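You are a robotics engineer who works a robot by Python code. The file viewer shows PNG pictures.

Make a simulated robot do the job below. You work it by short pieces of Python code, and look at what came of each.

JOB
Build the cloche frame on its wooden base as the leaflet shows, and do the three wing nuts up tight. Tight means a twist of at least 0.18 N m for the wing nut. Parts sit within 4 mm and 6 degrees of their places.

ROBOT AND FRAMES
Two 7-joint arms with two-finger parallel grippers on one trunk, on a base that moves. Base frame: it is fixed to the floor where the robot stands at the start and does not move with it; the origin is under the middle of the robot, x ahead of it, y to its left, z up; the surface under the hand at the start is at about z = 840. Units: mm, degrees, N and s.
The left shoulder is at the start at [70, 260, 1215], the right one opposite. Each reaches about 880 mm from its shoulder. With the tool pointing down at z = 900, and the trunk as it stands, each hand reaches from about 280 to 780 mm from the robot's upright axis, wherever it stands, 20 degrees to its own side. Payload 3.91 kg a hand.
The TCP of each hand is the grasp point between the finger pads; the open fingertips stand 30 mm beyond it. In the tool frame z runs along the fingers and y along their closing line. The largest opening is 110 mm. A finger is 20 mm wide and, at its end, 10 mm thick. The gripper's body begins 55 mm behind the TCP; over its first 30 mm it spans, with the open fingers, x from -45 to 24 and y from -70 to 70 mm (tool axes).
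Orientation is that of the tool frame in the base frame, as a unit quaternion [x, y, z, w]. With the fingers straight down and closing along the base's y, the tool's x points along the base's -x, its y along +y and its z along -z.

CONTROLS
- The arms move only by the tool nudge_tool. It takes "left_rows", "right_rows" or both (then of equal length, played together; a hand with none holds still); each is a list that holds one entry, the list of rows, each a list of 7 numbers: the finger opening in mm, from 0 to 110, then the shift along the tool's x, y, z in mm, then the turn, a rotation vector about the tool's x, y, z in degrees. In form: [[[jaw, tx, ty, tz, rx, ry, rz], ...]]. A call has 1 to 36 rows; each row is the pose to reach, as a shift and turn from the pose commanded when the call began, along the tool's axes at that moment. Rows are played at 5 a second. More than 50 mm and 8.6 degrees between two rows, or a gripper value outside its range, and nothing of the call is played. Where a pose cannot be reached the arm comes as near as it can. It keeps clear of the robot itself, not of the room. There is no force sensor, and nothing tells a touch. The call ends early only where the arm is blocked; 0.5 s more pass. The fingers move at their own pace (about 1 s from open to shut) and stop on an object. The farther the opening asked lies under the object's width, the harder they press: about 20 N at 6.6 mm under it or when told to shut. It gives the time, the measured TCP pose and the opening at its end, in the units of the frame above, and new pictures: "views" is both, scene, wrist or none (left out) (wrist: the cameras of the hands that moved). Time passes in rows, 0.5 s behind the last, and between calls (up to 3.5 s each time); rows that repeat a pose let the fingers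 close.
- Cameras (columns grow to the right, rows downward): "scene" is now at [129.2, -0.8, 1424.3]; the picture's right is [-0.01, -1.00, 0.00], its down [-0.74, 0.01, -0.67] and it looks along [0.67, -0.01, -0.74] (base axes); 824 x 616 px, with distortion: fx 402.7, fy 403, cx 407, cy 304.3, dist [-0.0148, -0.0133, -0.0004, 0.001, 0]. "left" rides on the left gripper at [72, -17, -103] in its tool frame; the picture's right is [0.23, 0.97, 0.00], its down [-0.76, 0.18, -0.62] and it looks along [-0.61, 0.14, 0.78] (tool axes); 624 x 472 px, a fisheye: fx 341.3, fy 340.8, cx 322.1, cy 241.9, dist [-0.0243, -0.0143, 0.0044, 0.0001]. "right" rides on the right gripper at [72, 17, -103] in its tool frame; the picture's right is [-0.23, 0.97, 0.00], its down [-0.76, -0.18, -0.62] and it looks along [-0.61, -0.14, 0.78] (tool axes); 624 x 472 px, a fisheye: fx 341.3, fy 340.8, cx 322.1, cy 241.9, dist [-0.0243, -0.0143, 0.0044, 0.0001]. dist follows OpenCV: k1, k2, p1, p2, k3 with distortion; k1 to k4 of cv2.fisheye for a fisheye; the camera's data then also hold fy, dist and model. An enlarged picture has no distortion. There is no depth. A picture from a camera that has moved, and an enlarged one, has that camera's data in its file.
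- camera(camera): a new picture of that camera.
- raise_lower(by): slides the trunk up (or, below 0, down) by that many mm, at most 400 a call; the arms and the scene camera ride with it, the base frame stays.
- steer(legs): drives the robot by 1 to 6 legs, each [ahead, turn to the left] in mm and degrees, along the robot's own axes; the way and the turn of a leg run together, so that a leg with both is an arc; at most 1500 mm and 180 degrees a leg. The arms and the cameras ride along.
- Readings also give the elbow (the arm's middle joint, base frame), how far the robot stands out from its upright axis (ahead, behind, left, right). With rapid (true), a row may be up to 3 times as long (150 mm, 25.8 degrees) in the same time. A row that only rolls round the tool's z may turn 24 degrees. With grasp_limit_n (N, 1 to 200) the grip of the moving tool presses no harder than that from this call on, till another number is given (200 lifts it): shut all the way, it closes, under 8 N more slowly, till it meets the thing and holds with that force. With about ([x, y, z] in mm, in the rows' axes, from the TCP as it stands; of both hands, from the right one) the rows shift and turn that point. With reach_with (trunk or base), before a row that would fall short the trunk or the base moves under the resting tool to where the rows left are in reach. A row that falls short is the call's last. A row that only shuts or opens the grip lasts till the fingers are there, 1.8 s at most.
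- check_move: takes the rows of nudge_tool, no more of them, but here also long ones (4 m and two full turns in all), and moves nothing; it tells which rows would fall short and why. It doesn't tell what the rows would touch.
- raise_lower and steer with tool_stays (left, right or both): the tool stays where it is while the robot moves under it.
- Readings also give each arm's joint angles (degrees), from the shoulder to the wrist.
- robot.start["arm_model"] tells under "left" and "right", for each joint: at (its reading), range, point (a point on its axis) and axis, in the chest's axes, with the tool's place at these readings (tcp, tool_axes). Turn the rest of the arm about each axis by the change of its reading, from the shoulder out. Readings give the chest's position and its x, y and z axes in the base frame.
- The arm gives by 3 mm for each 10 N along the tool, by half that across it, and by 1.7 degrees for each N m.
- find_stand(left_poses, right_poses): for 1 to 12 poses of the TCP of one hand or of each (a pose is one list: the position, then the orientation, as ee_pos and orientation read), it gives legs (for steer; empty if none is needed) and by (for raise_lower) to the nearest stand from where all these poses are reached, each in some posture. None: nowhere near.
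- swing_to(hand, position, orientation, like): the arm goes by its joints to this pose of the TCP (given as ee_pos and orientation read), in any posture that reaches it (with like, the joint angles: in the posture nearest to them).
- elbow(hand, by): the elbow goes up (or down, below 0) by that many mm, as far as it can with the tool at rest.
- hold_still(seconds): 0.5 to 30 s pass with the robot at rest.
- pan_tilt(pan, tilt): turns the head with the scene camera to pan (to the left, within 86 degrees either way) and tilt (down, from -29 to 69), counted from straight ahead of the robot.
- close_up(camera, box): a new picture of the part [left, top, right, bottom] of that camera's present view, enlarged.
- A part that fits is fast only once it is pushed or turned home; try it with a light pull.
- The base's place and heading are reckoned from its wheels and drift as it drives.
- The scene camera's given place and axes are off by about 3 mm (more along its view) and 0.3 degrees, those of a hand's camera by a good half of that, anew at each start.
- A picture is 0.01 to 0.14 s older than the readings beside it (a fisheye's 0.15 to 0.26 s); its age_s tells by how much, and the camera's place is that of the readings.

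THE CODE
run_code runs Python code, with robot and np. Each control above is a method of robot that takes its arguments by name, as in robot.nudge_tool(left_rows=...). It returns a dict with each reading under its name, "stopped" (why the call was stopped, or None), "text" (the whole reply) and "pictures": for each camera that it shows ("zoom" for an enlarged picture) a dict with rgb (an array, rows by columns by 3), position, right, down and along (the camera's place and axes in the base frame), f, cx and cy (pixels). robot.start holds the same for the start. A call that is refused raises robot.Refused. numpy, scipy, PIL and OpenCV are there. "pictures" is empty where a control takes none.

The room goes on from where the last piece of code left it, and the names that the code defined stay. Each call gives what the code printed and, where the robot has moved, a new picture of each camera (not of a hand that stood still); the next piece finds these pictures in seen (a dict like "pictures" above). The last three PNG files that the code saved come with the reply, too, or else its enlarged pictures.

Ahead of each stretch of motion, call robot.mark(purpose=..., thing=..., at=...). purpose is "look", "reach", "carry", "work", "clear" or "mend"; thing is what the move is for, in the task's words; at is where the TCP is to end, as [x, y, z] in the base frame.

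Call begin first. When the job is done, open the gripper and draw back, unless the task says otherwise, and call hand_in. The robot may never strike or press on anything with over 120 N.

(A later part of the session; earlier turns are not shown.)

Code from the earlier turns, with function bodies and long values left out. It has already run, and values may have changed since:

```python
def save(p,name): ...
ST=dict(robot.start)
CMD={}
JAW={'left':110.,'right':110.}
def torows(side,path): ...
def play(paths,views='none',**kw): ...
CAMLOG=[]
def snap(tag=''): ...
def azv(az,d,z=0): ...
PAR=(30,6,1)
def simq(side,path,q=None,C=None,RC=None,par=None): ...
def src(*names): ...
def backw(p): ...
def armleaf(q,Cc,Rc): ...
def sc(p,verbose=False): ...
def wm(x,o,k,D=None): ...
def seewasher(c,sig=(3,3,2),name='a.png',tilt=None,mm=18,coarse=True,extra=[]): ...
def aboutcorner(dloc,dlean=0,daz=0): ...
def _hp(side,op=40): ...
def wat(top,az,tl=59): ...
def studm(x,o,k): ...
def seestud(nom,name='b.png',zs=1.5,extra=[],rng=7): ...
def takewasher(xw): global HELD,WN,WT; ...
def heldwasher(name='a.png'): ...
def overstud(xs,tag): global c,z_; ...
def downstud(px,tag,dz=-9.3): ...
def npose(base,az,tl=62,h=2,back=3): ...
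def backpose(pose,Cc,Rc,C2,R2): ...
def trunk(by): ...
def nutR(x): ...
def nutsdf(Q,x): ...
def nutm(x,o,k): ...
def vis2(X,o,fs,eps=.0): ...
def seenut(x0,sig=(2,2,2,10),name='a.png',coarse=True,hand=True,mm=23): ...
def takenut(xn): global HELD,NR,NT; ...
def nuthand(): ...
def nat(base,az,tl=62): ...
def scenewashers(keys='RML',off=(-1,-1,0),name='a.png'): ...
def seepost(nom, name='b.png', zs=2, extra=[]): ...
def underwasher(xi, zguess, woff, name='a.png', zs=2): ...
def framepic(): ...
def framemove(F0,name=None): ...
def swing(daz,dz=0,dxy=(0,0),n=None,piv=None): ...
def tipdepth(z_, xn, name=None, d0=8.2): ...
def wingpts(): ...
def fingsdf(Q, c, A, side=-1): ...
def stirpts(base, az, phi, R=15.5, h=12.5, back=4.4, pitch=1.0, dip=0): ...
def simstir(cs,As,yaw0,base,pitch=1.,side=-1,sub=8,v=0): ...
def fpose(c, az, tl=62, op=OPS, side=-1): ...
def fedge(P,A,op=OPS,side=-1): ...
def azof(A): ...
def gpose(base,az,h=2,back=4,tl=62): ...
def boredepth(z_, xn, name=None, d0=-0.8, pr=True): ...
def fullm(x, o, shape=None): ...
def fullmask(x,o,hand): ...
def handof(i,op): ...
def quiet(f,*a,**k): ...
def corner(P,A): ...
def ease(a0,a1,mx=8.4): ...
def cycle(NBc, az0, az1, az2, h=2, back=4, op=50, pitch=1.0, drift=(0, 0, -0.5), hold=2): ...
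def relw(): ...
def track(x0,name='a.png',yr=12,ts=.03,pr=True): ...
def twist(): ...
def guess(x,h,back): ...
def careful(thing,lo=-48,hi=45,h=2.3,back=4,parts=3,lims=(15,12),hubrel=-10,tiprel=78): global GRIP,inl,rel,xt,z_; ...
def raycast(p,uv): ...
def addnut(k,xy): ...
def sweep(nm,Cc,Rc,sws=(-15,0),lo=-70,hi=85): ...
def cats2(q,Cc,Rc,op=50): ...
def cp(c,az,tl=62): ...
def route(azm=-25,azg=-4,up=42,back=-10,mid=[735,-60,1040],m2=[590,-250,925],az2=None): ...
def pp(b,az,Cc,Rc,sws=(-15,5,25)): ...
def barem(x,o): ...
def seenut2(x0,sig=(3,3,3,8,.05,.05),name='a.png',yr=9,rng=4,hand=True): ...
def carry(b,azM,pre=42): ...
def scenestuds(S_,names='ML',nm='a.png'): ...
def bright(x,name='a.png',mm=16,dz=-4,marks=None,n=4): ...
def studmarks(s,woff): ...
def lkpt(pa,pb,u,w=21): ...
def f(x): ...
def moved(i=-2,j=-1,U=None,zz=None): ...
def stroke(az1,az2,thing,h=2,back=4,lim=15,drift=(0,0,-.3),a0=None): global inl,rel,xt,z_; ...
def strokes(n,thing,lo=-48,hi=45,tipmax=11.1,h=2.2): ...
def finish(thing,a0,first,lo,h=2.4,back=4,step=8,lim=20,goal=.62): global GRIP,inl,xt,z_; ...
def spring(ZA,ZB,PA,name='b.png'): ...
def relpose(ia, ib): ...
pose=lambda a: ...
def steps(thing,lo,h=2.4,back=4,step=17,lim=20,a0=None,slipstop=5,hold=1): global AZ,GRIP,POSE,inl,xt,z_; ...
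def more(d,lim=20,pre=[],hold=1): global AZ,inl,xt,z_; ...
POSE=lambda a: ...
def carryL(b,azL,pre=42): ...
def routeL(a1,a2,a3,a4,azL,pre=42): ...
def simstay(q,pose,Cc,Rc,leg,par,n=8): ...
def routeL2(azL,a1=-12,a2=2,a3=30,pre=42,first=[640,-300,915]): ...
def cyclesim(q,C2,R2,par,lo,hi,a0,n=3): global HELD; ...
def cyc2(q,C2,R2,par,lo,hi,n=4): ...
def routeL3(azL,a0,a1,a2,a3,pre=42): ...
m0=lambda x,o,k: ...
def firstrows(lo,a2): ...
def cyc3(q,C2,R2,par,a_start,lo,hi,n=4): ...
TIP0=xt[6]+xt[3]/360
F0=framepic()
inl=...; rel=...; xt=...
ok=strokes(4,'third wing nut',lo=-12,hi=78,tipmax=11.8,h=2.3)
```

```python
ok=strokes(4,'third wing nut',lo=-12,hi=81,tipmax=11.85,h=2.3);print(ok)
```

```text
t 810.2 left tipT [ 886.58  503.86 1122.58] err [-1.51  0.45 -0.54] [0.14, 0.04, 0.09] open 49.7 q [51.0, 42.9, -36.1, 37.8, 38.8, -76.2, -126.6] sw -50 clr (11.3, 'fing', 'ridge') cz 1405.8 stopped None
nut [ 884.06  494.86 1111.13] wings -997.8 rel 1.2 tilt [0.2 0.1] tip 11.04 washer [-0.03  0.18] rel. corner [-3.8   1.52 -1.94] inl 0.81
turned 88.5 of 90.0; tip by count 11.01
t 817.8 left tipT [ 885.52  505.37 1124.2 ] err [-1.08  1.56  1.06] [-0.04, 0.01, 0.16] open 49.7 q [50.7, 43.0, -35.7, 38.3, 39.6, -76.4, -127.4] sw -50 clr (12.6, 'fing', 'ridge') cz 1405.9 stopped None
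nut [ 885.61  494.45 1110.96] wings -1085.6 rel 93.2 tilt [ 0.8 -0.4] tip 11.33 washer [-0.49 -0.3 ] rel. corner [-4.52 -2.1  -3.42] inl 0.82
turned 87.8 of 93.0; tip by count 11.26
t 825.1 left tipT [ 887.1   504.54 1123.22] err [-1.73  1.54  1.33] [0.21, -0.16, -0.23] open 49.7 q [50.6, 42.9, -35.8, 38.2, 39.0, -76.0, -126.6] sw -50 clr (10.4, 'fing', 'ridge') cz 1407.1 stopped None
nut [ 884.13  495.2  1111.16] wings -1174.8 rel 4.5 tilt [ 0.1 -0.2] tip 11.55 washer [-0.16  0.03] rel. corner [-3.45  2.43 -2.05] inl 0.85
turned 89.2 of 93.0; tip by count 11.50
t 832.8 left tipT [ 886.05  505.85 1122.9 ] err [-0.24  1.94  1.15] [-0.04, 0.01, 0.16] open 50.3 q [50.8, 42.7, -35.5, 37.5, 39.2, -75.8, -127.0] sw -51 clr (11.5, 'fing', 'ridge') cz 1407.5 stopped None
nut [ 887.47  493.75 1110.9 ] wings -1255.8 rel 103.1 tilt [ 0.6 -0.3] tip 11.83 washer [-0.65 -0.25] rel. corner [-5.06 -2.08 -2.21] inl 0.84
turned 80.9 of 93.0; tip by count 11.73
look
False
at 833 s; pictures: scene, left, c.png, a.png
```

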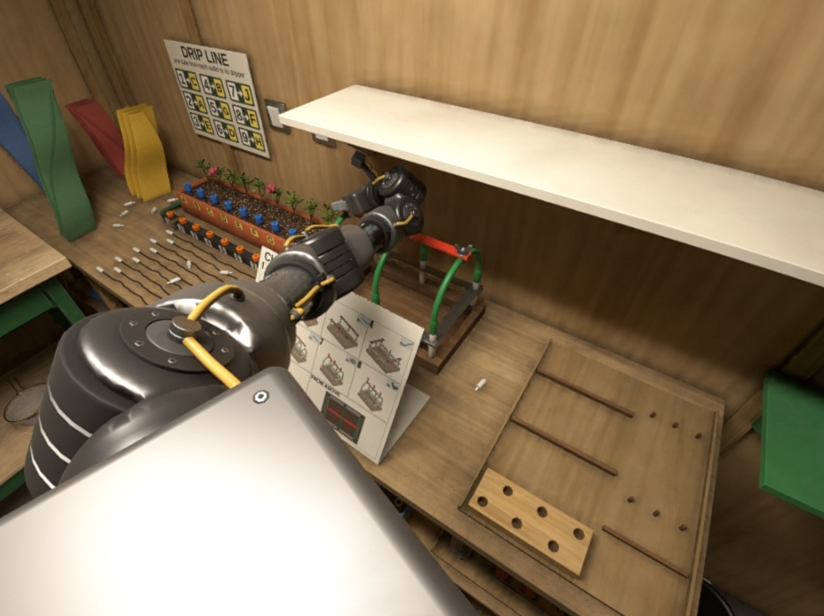

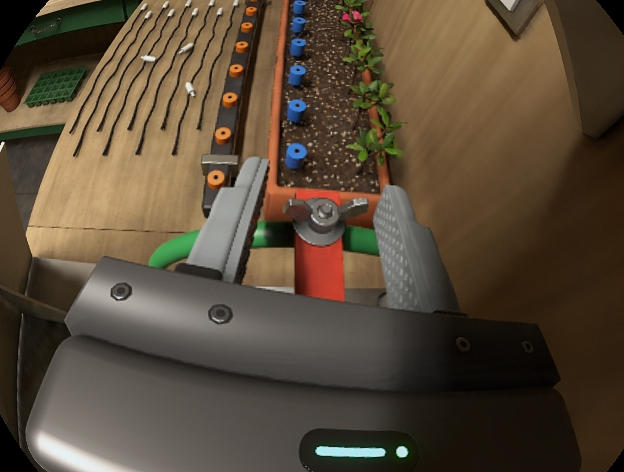

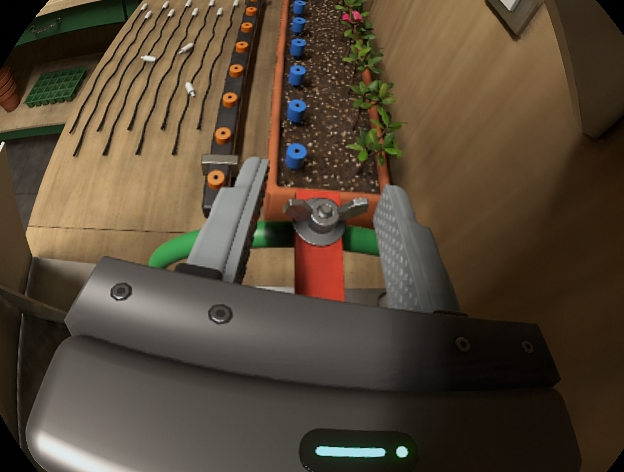

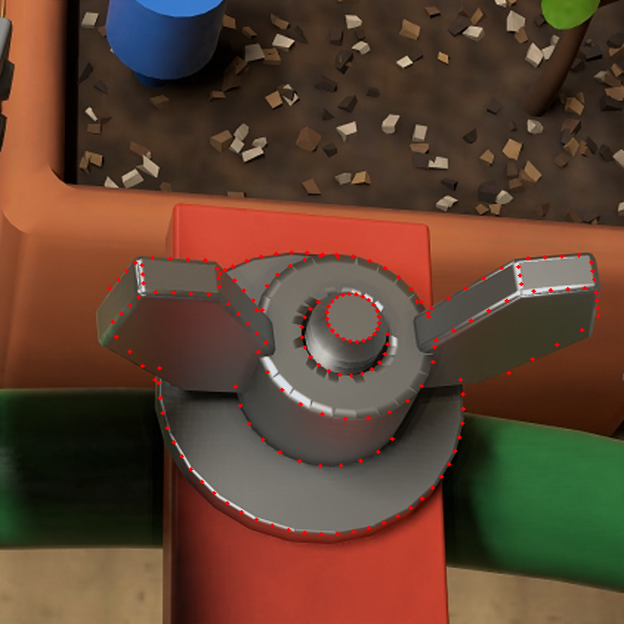

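```python
NB_=corner(*CMD['left'])+rel
for a in (85,88,91):
    rows,N2=cycle(NB_,a,-12,78,2.3,4)
    pre=[(50,*gpose(NB_,(81+a)/2,2.3,4))]
    for par in(PAR,'th'):
        o_=simq('left',pre+rows,None,None,None,par);m=min((x[2] for x in o_),key=lambda x:x[0])
        print(a,m,round(max(x[1] for x in o_),2),'j4 min',round(min(x[0][3] for x in o_),1),np.round(o_[2][0],1))
    print(robot.check_move(left_rows=[torows('left',pre+rows)])['text'][:200])
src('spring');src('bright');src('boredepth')
print(framemove(F0,'f.png'))
```

```text
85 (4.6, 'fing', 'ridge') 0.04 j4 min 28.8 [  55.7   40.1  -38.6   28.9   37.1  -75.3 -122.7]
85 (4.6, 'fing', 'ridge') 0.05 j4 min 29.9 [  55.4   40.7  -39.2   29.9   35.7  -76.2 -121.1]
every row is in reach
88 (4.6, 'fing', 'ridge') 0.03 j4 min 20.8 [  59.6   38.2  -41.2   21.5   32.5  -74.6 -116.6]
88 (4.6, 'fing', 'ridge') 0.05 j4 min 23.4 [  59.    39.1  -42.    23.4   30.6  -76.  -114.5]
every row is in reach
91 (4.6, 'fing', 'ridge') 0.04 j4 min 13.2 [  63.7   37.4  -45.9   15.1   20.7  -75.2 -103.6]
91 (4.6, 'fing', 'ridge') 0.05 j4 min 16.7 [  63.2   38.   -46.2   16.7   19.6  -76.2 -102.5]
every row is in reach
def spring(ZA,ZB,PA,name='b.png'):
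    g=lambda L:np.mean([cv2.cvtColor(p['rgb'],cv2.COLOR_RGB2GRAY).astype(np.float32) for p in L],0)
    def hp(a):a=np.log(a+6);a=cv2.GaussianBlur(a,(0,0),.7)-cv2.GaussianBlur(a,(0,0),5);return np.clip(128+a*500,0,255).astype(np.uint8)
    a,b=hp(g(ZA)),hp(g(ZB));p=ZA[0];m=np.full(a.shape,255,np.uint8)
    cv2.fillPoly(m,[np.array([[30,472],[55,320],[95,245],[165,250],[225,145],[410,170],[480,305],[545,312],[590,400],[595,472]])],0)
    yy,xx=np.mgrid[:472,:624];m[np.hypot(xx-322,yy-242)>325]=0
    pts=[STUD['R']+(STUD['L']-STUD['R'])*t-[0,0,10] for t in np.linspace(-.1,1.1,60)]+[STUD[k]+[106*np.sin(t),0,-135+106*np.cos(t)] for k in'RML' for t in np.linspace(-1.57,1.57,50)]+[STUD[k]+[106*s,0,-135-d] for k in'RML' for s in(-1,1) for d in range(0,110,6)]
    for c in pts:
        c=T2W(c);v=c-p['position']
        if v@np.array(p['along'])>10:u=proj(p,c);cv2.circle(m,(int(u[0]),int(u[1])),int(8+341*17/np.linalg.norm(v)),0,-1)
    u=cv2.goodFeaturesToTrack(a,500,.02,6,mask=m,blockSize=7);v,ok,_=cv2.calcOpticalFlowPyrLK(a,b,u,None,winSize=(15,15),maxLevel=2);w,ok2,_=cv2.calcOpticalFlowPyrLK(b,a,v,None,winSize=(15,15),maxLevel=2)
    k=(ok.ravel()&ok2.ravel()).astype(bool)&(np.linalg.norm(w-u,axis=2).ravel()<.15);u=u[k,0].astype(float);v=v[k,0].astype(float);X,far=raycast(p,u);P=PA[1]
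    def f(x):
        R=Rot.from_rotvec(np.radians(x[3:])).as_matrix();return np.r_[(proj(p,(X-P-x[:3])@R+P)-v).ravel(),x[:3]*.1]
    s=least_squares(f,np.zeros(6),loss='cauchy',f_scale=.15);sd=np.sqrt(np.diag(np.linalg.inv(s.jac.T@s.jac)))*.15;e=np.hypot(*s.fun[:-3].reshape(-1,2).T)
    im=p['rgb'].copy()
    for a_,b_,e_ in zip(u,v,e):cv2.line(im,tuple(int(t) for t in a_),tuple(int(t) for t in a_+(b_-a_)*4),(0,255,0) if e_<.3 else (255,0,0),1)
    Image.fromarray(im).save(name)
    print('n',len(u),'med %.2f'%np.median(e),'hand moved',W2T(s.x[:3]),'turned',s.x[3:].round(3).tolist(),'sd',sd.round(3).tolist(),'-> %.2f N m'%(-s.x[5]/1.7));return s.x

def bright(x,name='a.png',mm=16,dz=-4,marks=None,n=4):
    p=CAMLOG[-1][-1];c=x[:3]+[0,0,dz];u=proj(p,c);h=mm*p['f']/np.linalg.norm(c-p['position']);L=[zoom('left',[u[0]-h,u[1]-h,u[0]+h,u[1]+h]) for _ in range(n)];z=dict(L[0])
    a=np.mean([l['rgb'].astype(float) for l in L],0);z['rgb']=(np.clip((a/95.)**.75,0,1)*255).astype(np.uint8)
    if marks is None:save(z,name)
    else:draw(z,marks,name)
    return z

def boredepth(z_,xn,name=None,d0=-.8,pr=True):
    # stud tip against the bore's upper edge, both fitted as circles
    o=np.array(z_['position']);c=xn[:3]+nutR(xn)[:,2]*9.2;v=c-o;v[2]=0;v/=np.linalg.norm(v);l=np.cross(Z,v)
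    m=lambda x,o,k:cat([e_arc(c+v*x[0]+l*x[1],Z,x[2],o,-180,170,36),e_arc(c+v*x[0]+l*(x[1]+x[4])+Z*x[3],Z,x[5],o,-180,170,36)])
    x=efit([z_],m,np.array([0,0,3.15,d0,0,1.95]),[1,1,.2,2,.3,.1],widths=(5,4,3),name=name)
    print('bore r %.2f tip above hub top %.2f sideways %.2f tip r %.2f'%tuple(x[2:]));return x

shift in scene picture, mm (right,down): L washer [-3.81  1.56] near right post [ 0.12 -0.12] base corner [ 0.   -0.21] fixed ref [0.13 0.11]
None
at 833 s; pictures: scene, f2.png, f3.png, f.png
```

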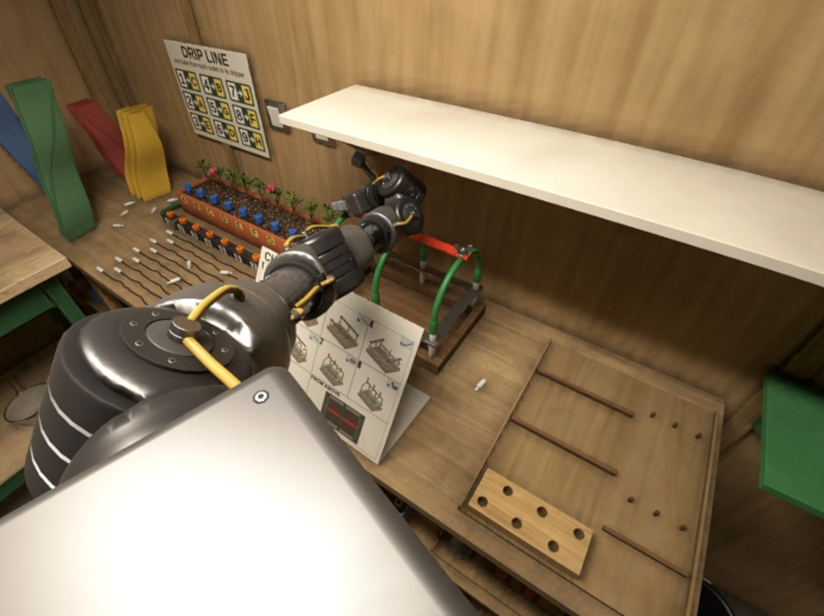

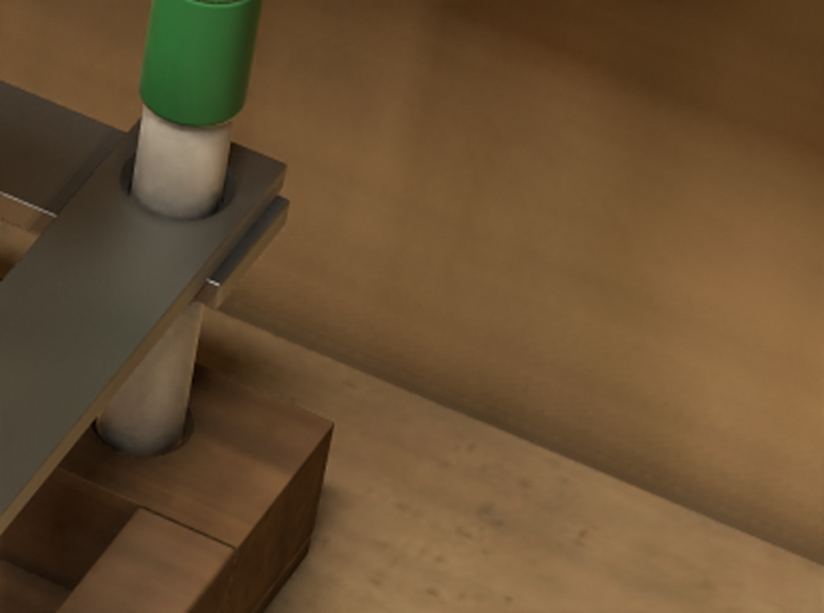

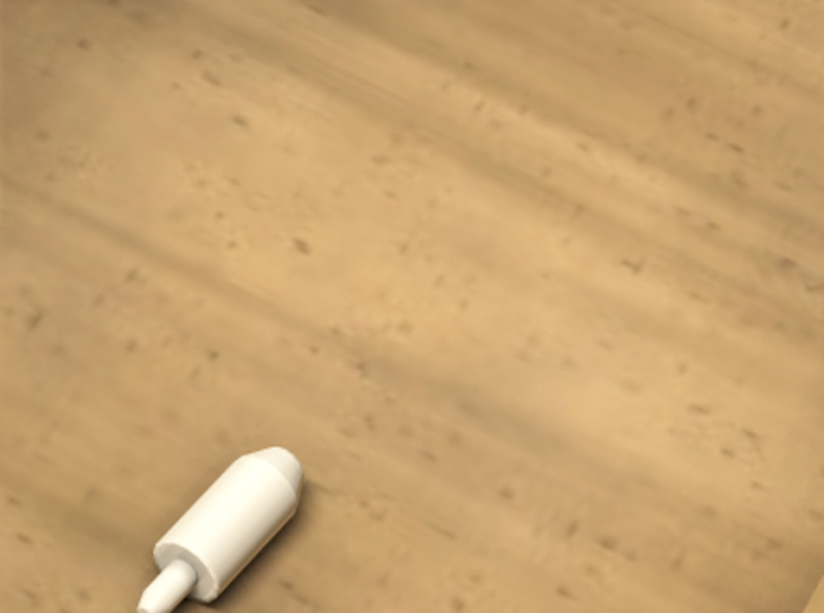

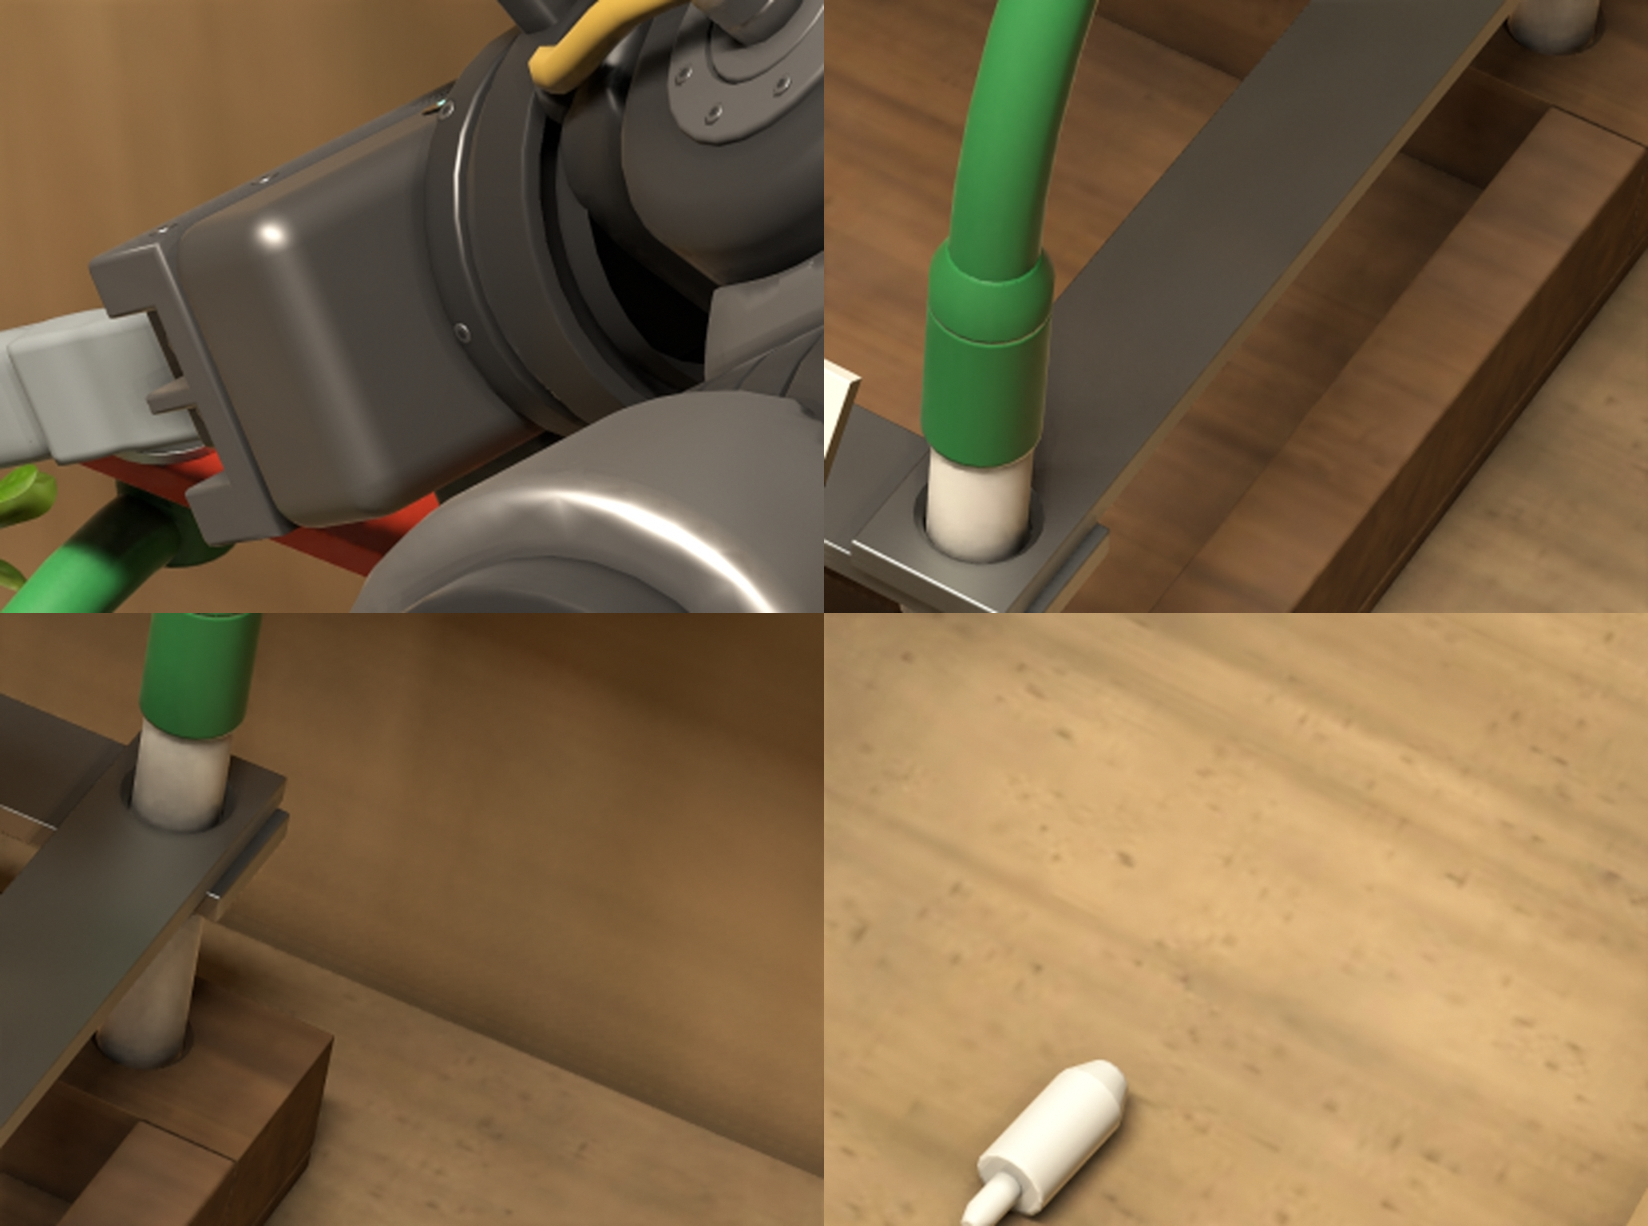

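```python
NBc=corner(*CMD['left'])+rel;a0=87.;h_=2.4;g=gpose(NBc,a0,h_,4);pre=[(JAW['left'],*g)]*2+[(0,*g)]*3;GRIP=(NBc,a0,h_,4)
POSE=lambda a,NBc=NBc,a0=a0:gpose(NBc+[0,0,(a-a0)/360+.3*(a-a0)/90],a,2.4,4);AZ=a0
robot.mark(purpose='work',thing='third wing nut',at=list(map(float,POSE(-12)[0])))
s=more(49,20,pre,1);print(s)
if abs(s-97)<5 and inl>.7:
    s=more(25,20,[],1);print(s)
```

```text
nut [ 884.15  492.38 1111.14] wings -1304.7 rel 97.3 tilt [-0.  -0.5] tip 11.91 washer [-0.72 -0.15] rel. corner [-5.44  0.17 -1.76] inl 0.86
  az 38 open 36.6 turned 48.9 of 49.0 twist -0.02
97.33067894018268
nut [ 884.27  493.01 1111.33] wings -1329.6 rel 97.4 tilt [-0.5 -0.5] tip 11.99 washer [-0.75 -0.17] rel. corner [-5.42  0.17 -1.78] inl 0.86
  az 13 open 36.6 turned 24.9 of 25.0 twist 0.08
97.39229220306242
at 838 s; pictures: scene, left, c.png, a.png
```

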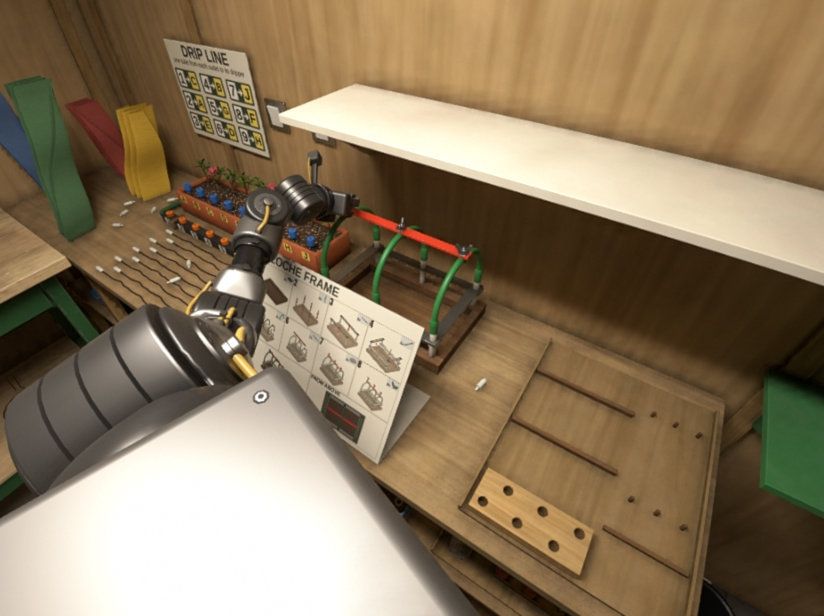

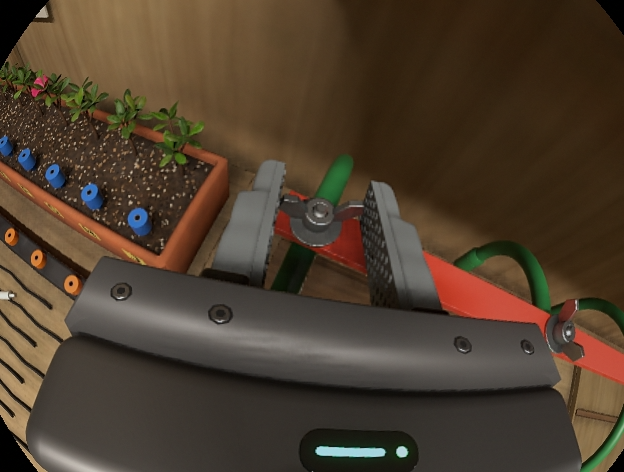

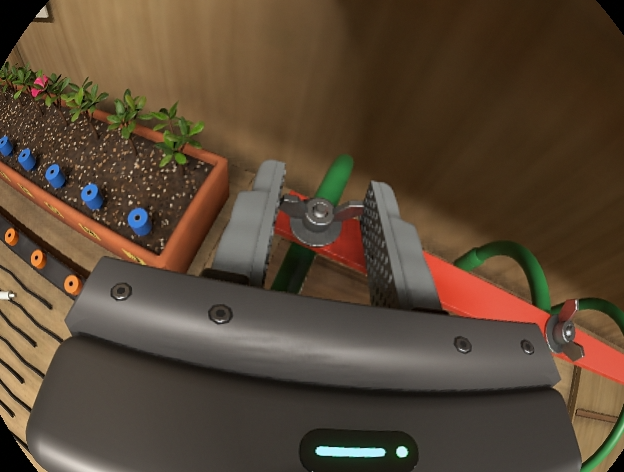

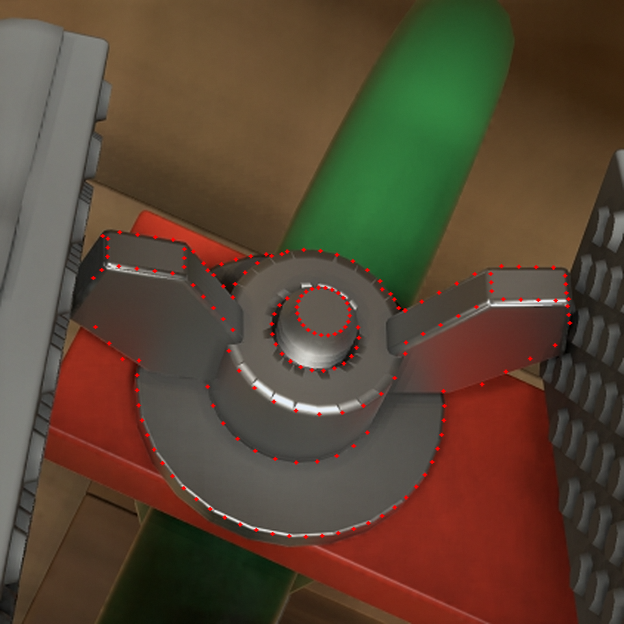

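```python
s=more(25,20,[],1);print(s,TIP0-xt[3]/360,ST['left_opening'])
```

```text
nut [ 884.27  493.06 1111.51] wings -1353.7 rel 98.0 tilt [-0.3  0.2] tip 12.01 washer [-0.74 -0.27] rel. corner [-5.46  0.22 -1.77] inl 0.84
  az -12 open 36.6 turned 24.1 of 25.0 twist 0.29
98.2936118779894 12.000540569537886 36.6
at 839 s; pictures: scene, left, c.png, a.png
```

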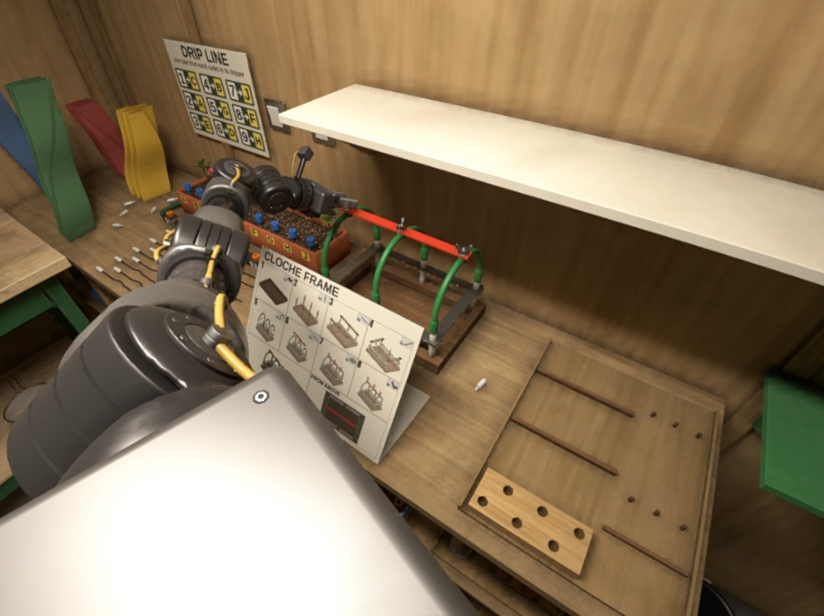

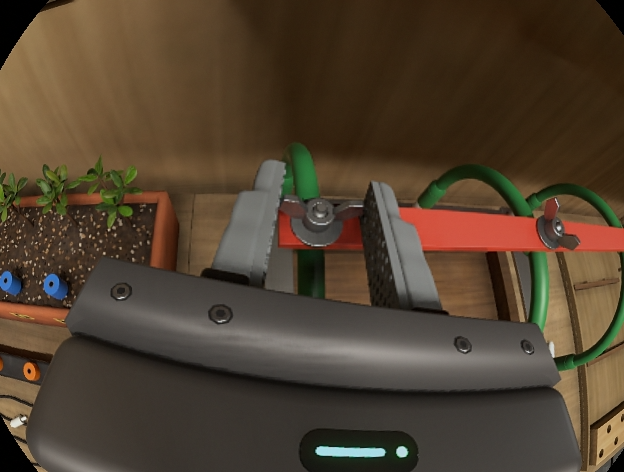

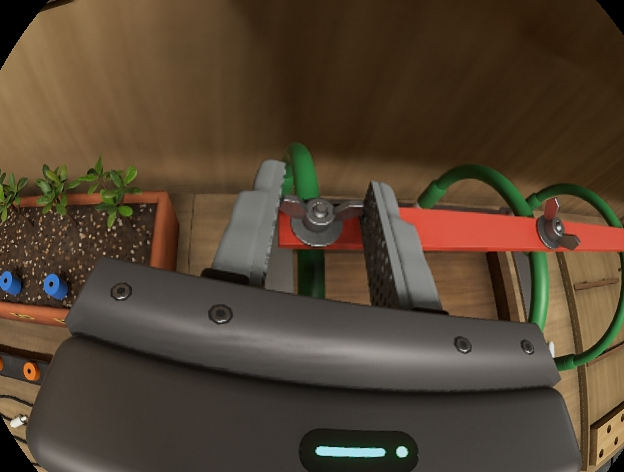

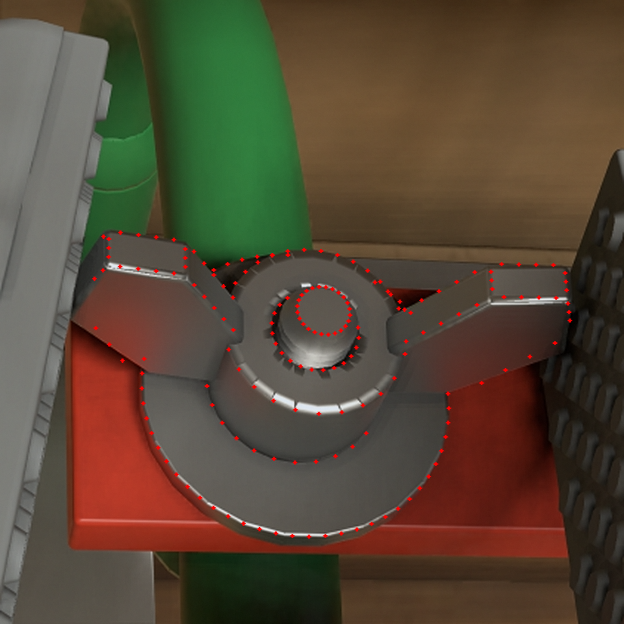

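```python
g0=CMD['left'];N2=corner(*POSE(-12))+azv(-12,-4,-2.4)
rows=[(50,*g0)]*2+[(50,*gpose(N2+[0,0,.3*(a+12)/86],a,2.4,4)) for a in ease(-12,74)]
for par in(PAR,'th'):
    o_=simq('left',rows,None,None,None,par);m=min((x[2] for x in o_),key=lambda x:x[0]);print(m,max(x[1] for x in o_));assert m[0]>1.5
print(N2,np.abs(gpose(N2,-12,2.4,4)[0]-g0[0]).max())
robot.mark(purpose='work',thing='third wing nut',at=list(map(float,rows[-1][1])))
r=play({'left':rows},grasp_limit_n=20)
p=quiet(snap,'stroke')[0];save(p,'c.png');y0=xt[3]
xt,rel,inl,z_=track(guess(xt,2.4,4),yr=12);print(y0-xt[3])
```

```text
(4.9, 'fing', 'ridge') 0.029594802830946572
(4.9, 'fing', 'ridge') 0.04603163202707787
[ 887.77  492.36 1109.98] 2.2737367544323206e-13
t 842.5 left tipT [ 888.21  503.89 1121.24] err [-1.39  1.5  -0.44] [0.03, -0.05, -0.18] open 50.8 q [43.7, 45.8, -29.8, 49.1, 38.9, -74.9, -131.4] sw -46 clr (12.2, 'fing', 'ridge') cz 1407.8 stopped None
nut [ 885.23  493.2  1112.87] wings -1353.4 rel 12.5 tilt [-0.1  0.1] tip 11.95 washer [-0.7  -0.22] rel. corner [-3.85 -0.1  -1.62] inl 0.82
-0.2750001783774678
at 843 s; pictures: scene, left, c.png, a.png
```

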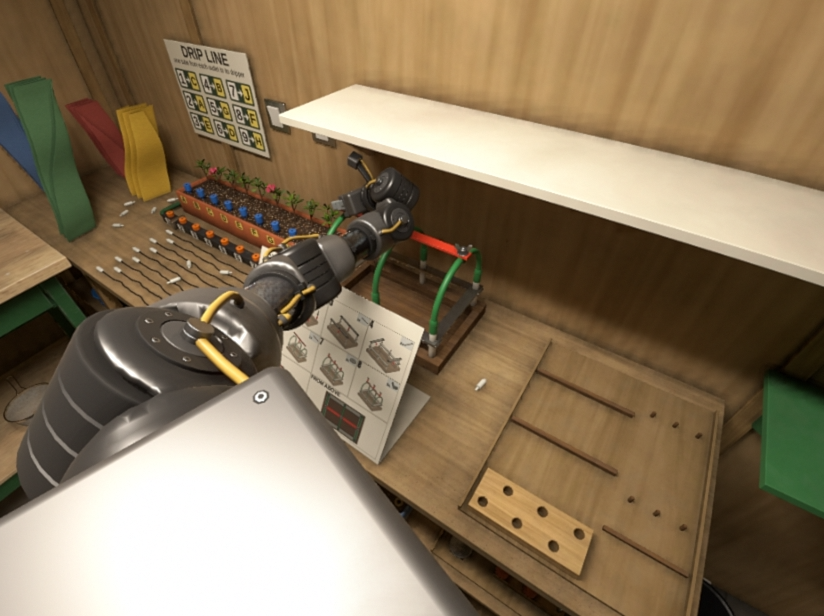

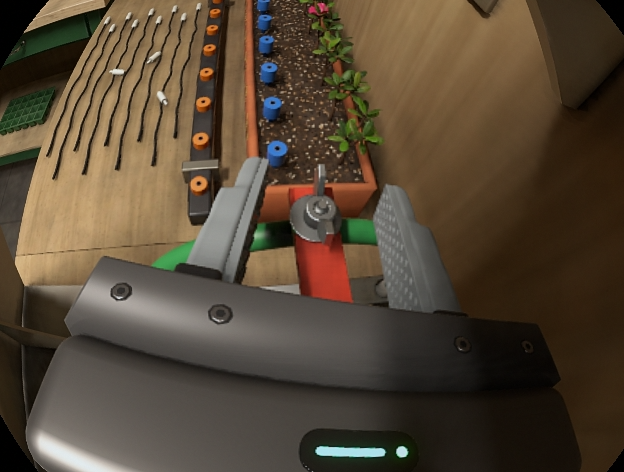

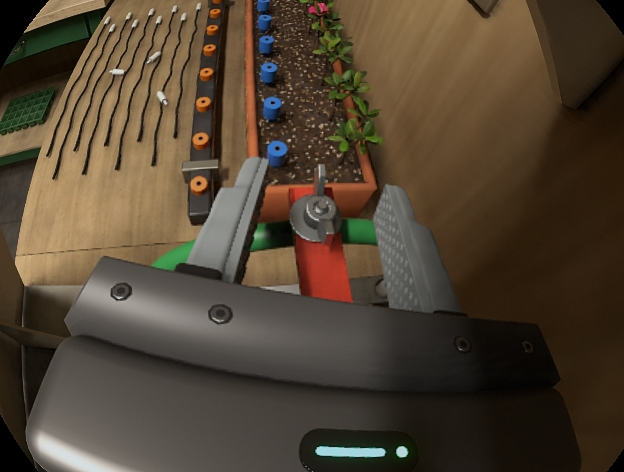

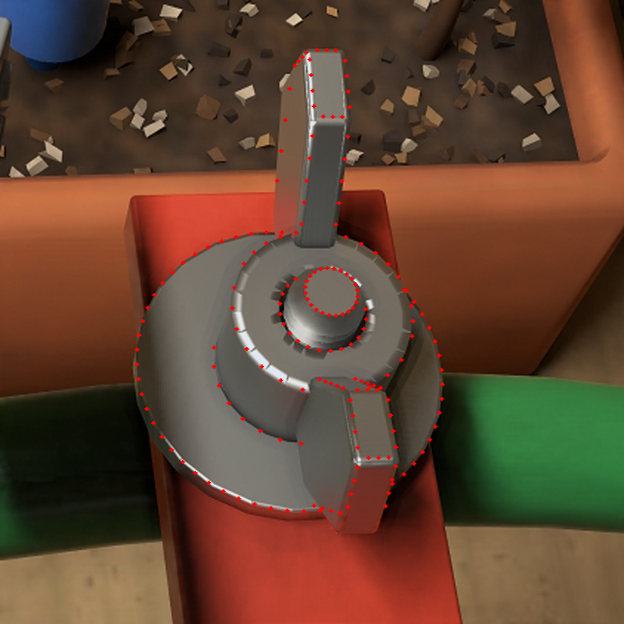

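```python
NBc=corner(*CMD['left'])+rel;a0=74.;g=gpose(NBc,a0,2.4,4);pre=[(JAW['left'],*g)]+[(0,*g)]*3;GRIP=(NBc,a0,2.4,4)
POSE=lambda a,NBc=NBc,a0=a0:gpose(NBc+[0,0,(a-a0)/360+.3*(a-a0)/90],a,2.4,4);AZ=a0
robot.mark(purpose='work',thing='third wing nut',at=list(map(float,POSE(25)[0])))
s=more(28,20,pre,2);print(s,TIP0-xt[3]/360)
for i in range(2):
    if s>=19.5 or ST['left_opening']>=13.1 or inl<.65:break
    s=more(12,20,[],2);print(s,TIP0-xt[3]/360)
```

```text
nut [ 886.68  493.1  1111.5 ] wings -1375.7 rel 17.6 tilt [-0.2 -1. ] tip 12.09 washer [-0.92 -0.43] rel. corner [-3.17  0.06 -2.9 ] inl 0.8
  az 46 open 12.5 turned 22.2 of 28.0 twist 0.62
18.334164876441037 12.061539033431076
nut [ 887.21  494.24 1111.99] wings -1386.5 rel 18.9 tilt [ 0.1 -0.4] tip 12.08 washer [-0.98 -0.34] rel. corner [-3.18  0.26 -3.02] inl 0.8
  az 34 open 12.6 turned 10.8 of 12.0 twist 0.44
19.523743837254642 12.09156798076215
at 847 s; pictures: scene, left, c.png, a.png
```

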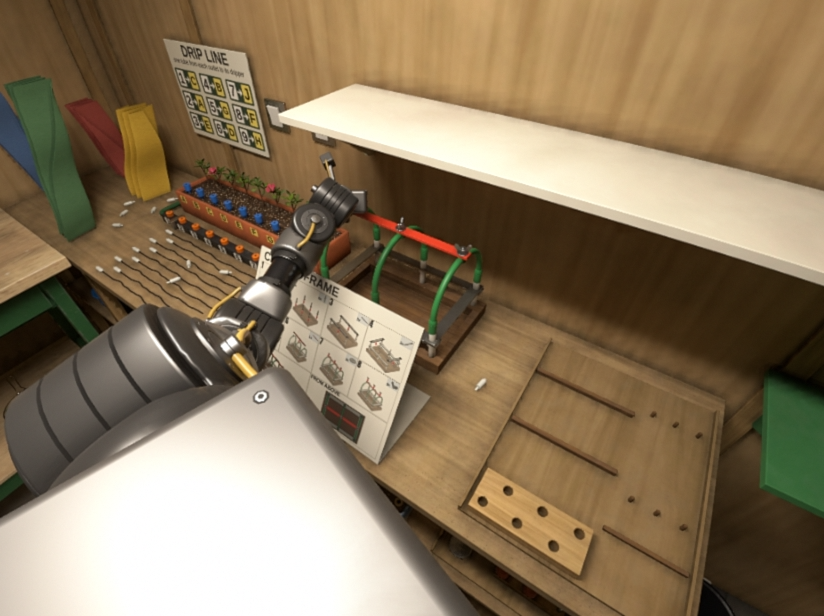

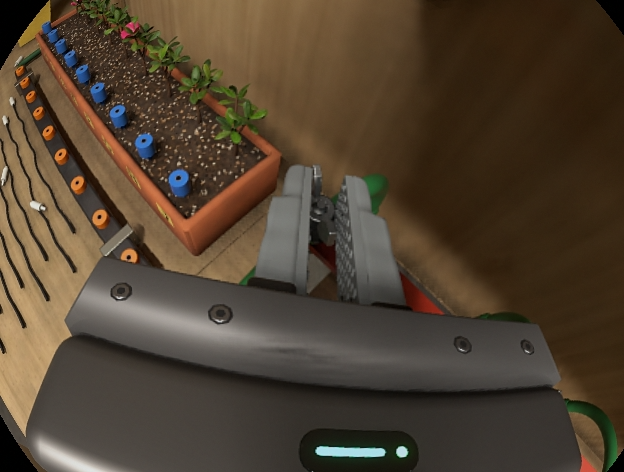

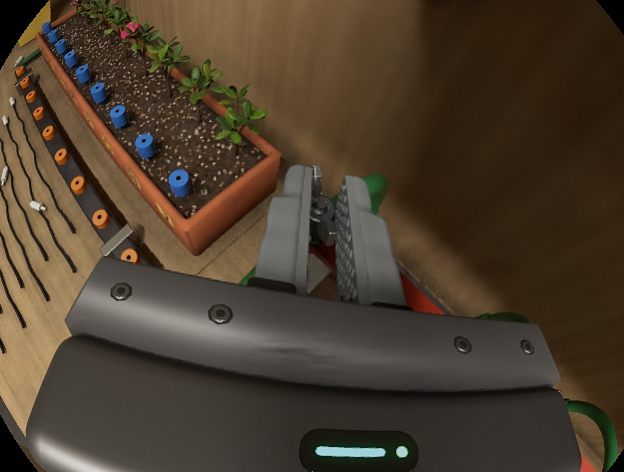

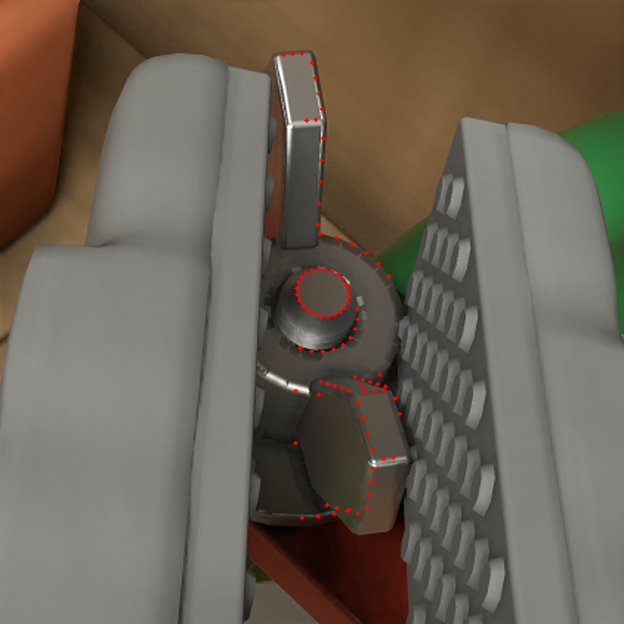

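```python
for i in range(2):
    s=more(8,20,[],2);print(s,TIP0-xt[3]/360)
    if s>=21.5 or ST['left_opening']>=13.1 or inl<.65:break
```

```text
nut [ 887.29  494.72 1111.16] wings -1392.0 rel 21.5 tilt [-0.2 -0.7] tip 12.10 washer [-0.8  -0.42] rel. corner [-3.64  0.59 -2.67] inl 0.74
  az 26 open 13.6 turned 5.5 of 8.0 twist 0.43
21.99410244834189 12.106928095731352
at 848 s; pictures: scene, left, c.png, a.png
```

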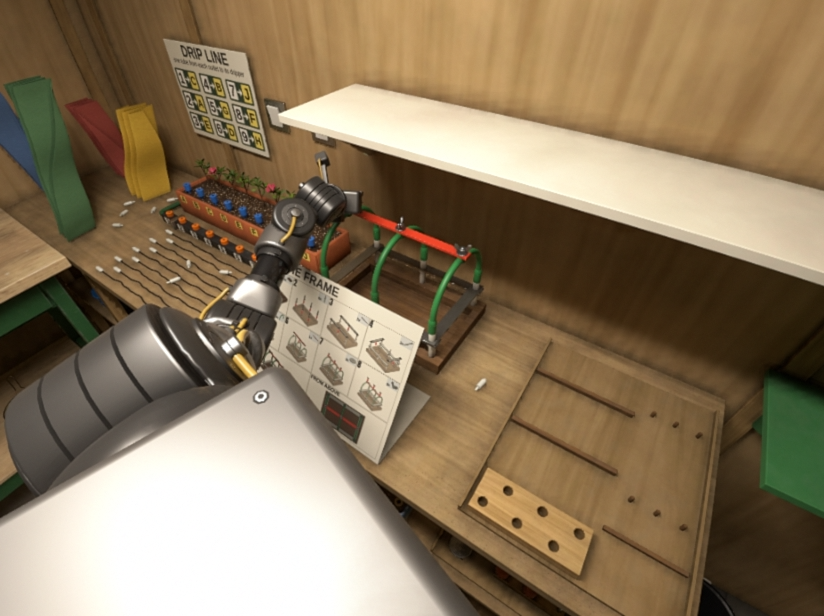

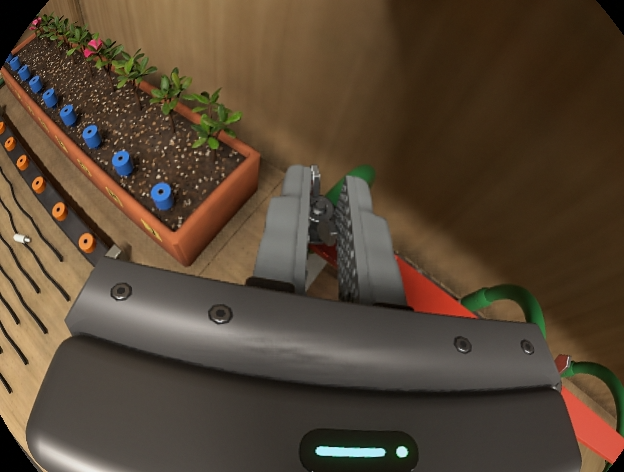

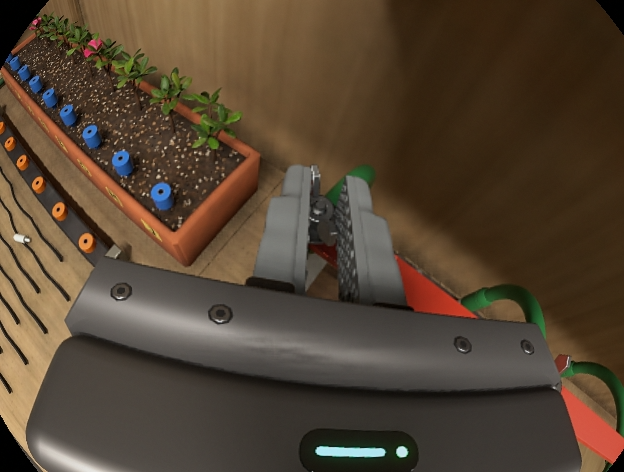

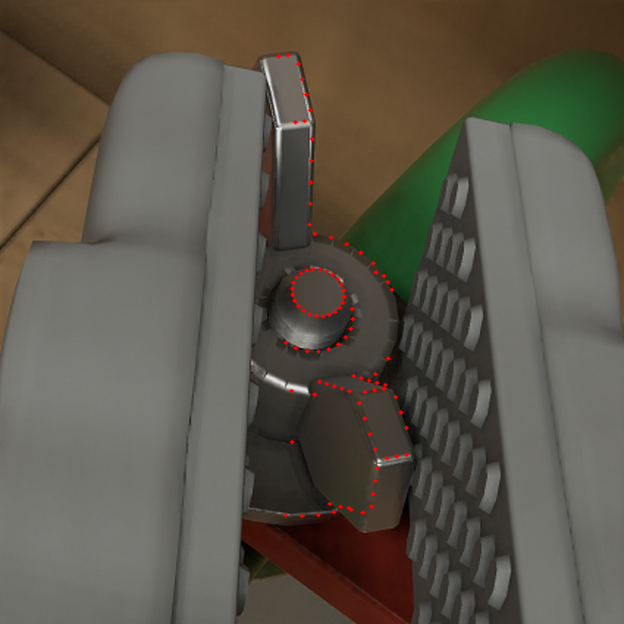

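```python
ZA=[quiet(snap,'gripped')[0] for _ in range(4)];PA=CAMLOG[-1];tw0=twist()
g0=CMD['left']
robot.mark(purpose='clear',thing='third wing nut',at=list(map(float,g0[0])))
r=play({'left':[(50,*g0)]*3},grasp_limit_n=20)
ZB=[quiet(snap,'open')[0] for _ in range(4)];print('twist',tw0,twist())
sx=spring(ZA,ZB,PA,'b.png')
y0=xt[3];xt,rel,inl,z_=track(guess(xt,2.4,4),yr=9);print(y0-xt[3])
zb=bright(xt,'d.png',mm=18,dz=2)
```

```text
t 849.2 left tipT [ 895.35  500.13 1123.34] err [-1.24  2.2   1.08] [0.27, -0.16, -0.08] open 50.6 q [14.9, 44.1, 28.8, 74.1, -20.1, -45.0, -141.4] sw -57 clr (10.2, 'fing', 'ridge') cz 1405.6 stopped None
twist 0.4262591790228134 -0.06814370602167787
n 299 med 0.15 hand moved [0.18 0.39 0.18] turned [0.363, -0.387, -0.514] sd [0.089, 0.06, 0.16, 0.018, 0.018, 0.011] -> 0.30 N m
nut [ 883.76  494.83 1110.99] wings -1391.4 rel 22.5 tilt [-0.2 -0.5] tip 12.13 washer [-0.84 -0.24] rel. corner [-6.35  1.75 -3.94] inl 0.85
-0.5968690705490189
at 849 s; pictures: scene, left, b.png, a.png, d.png
```

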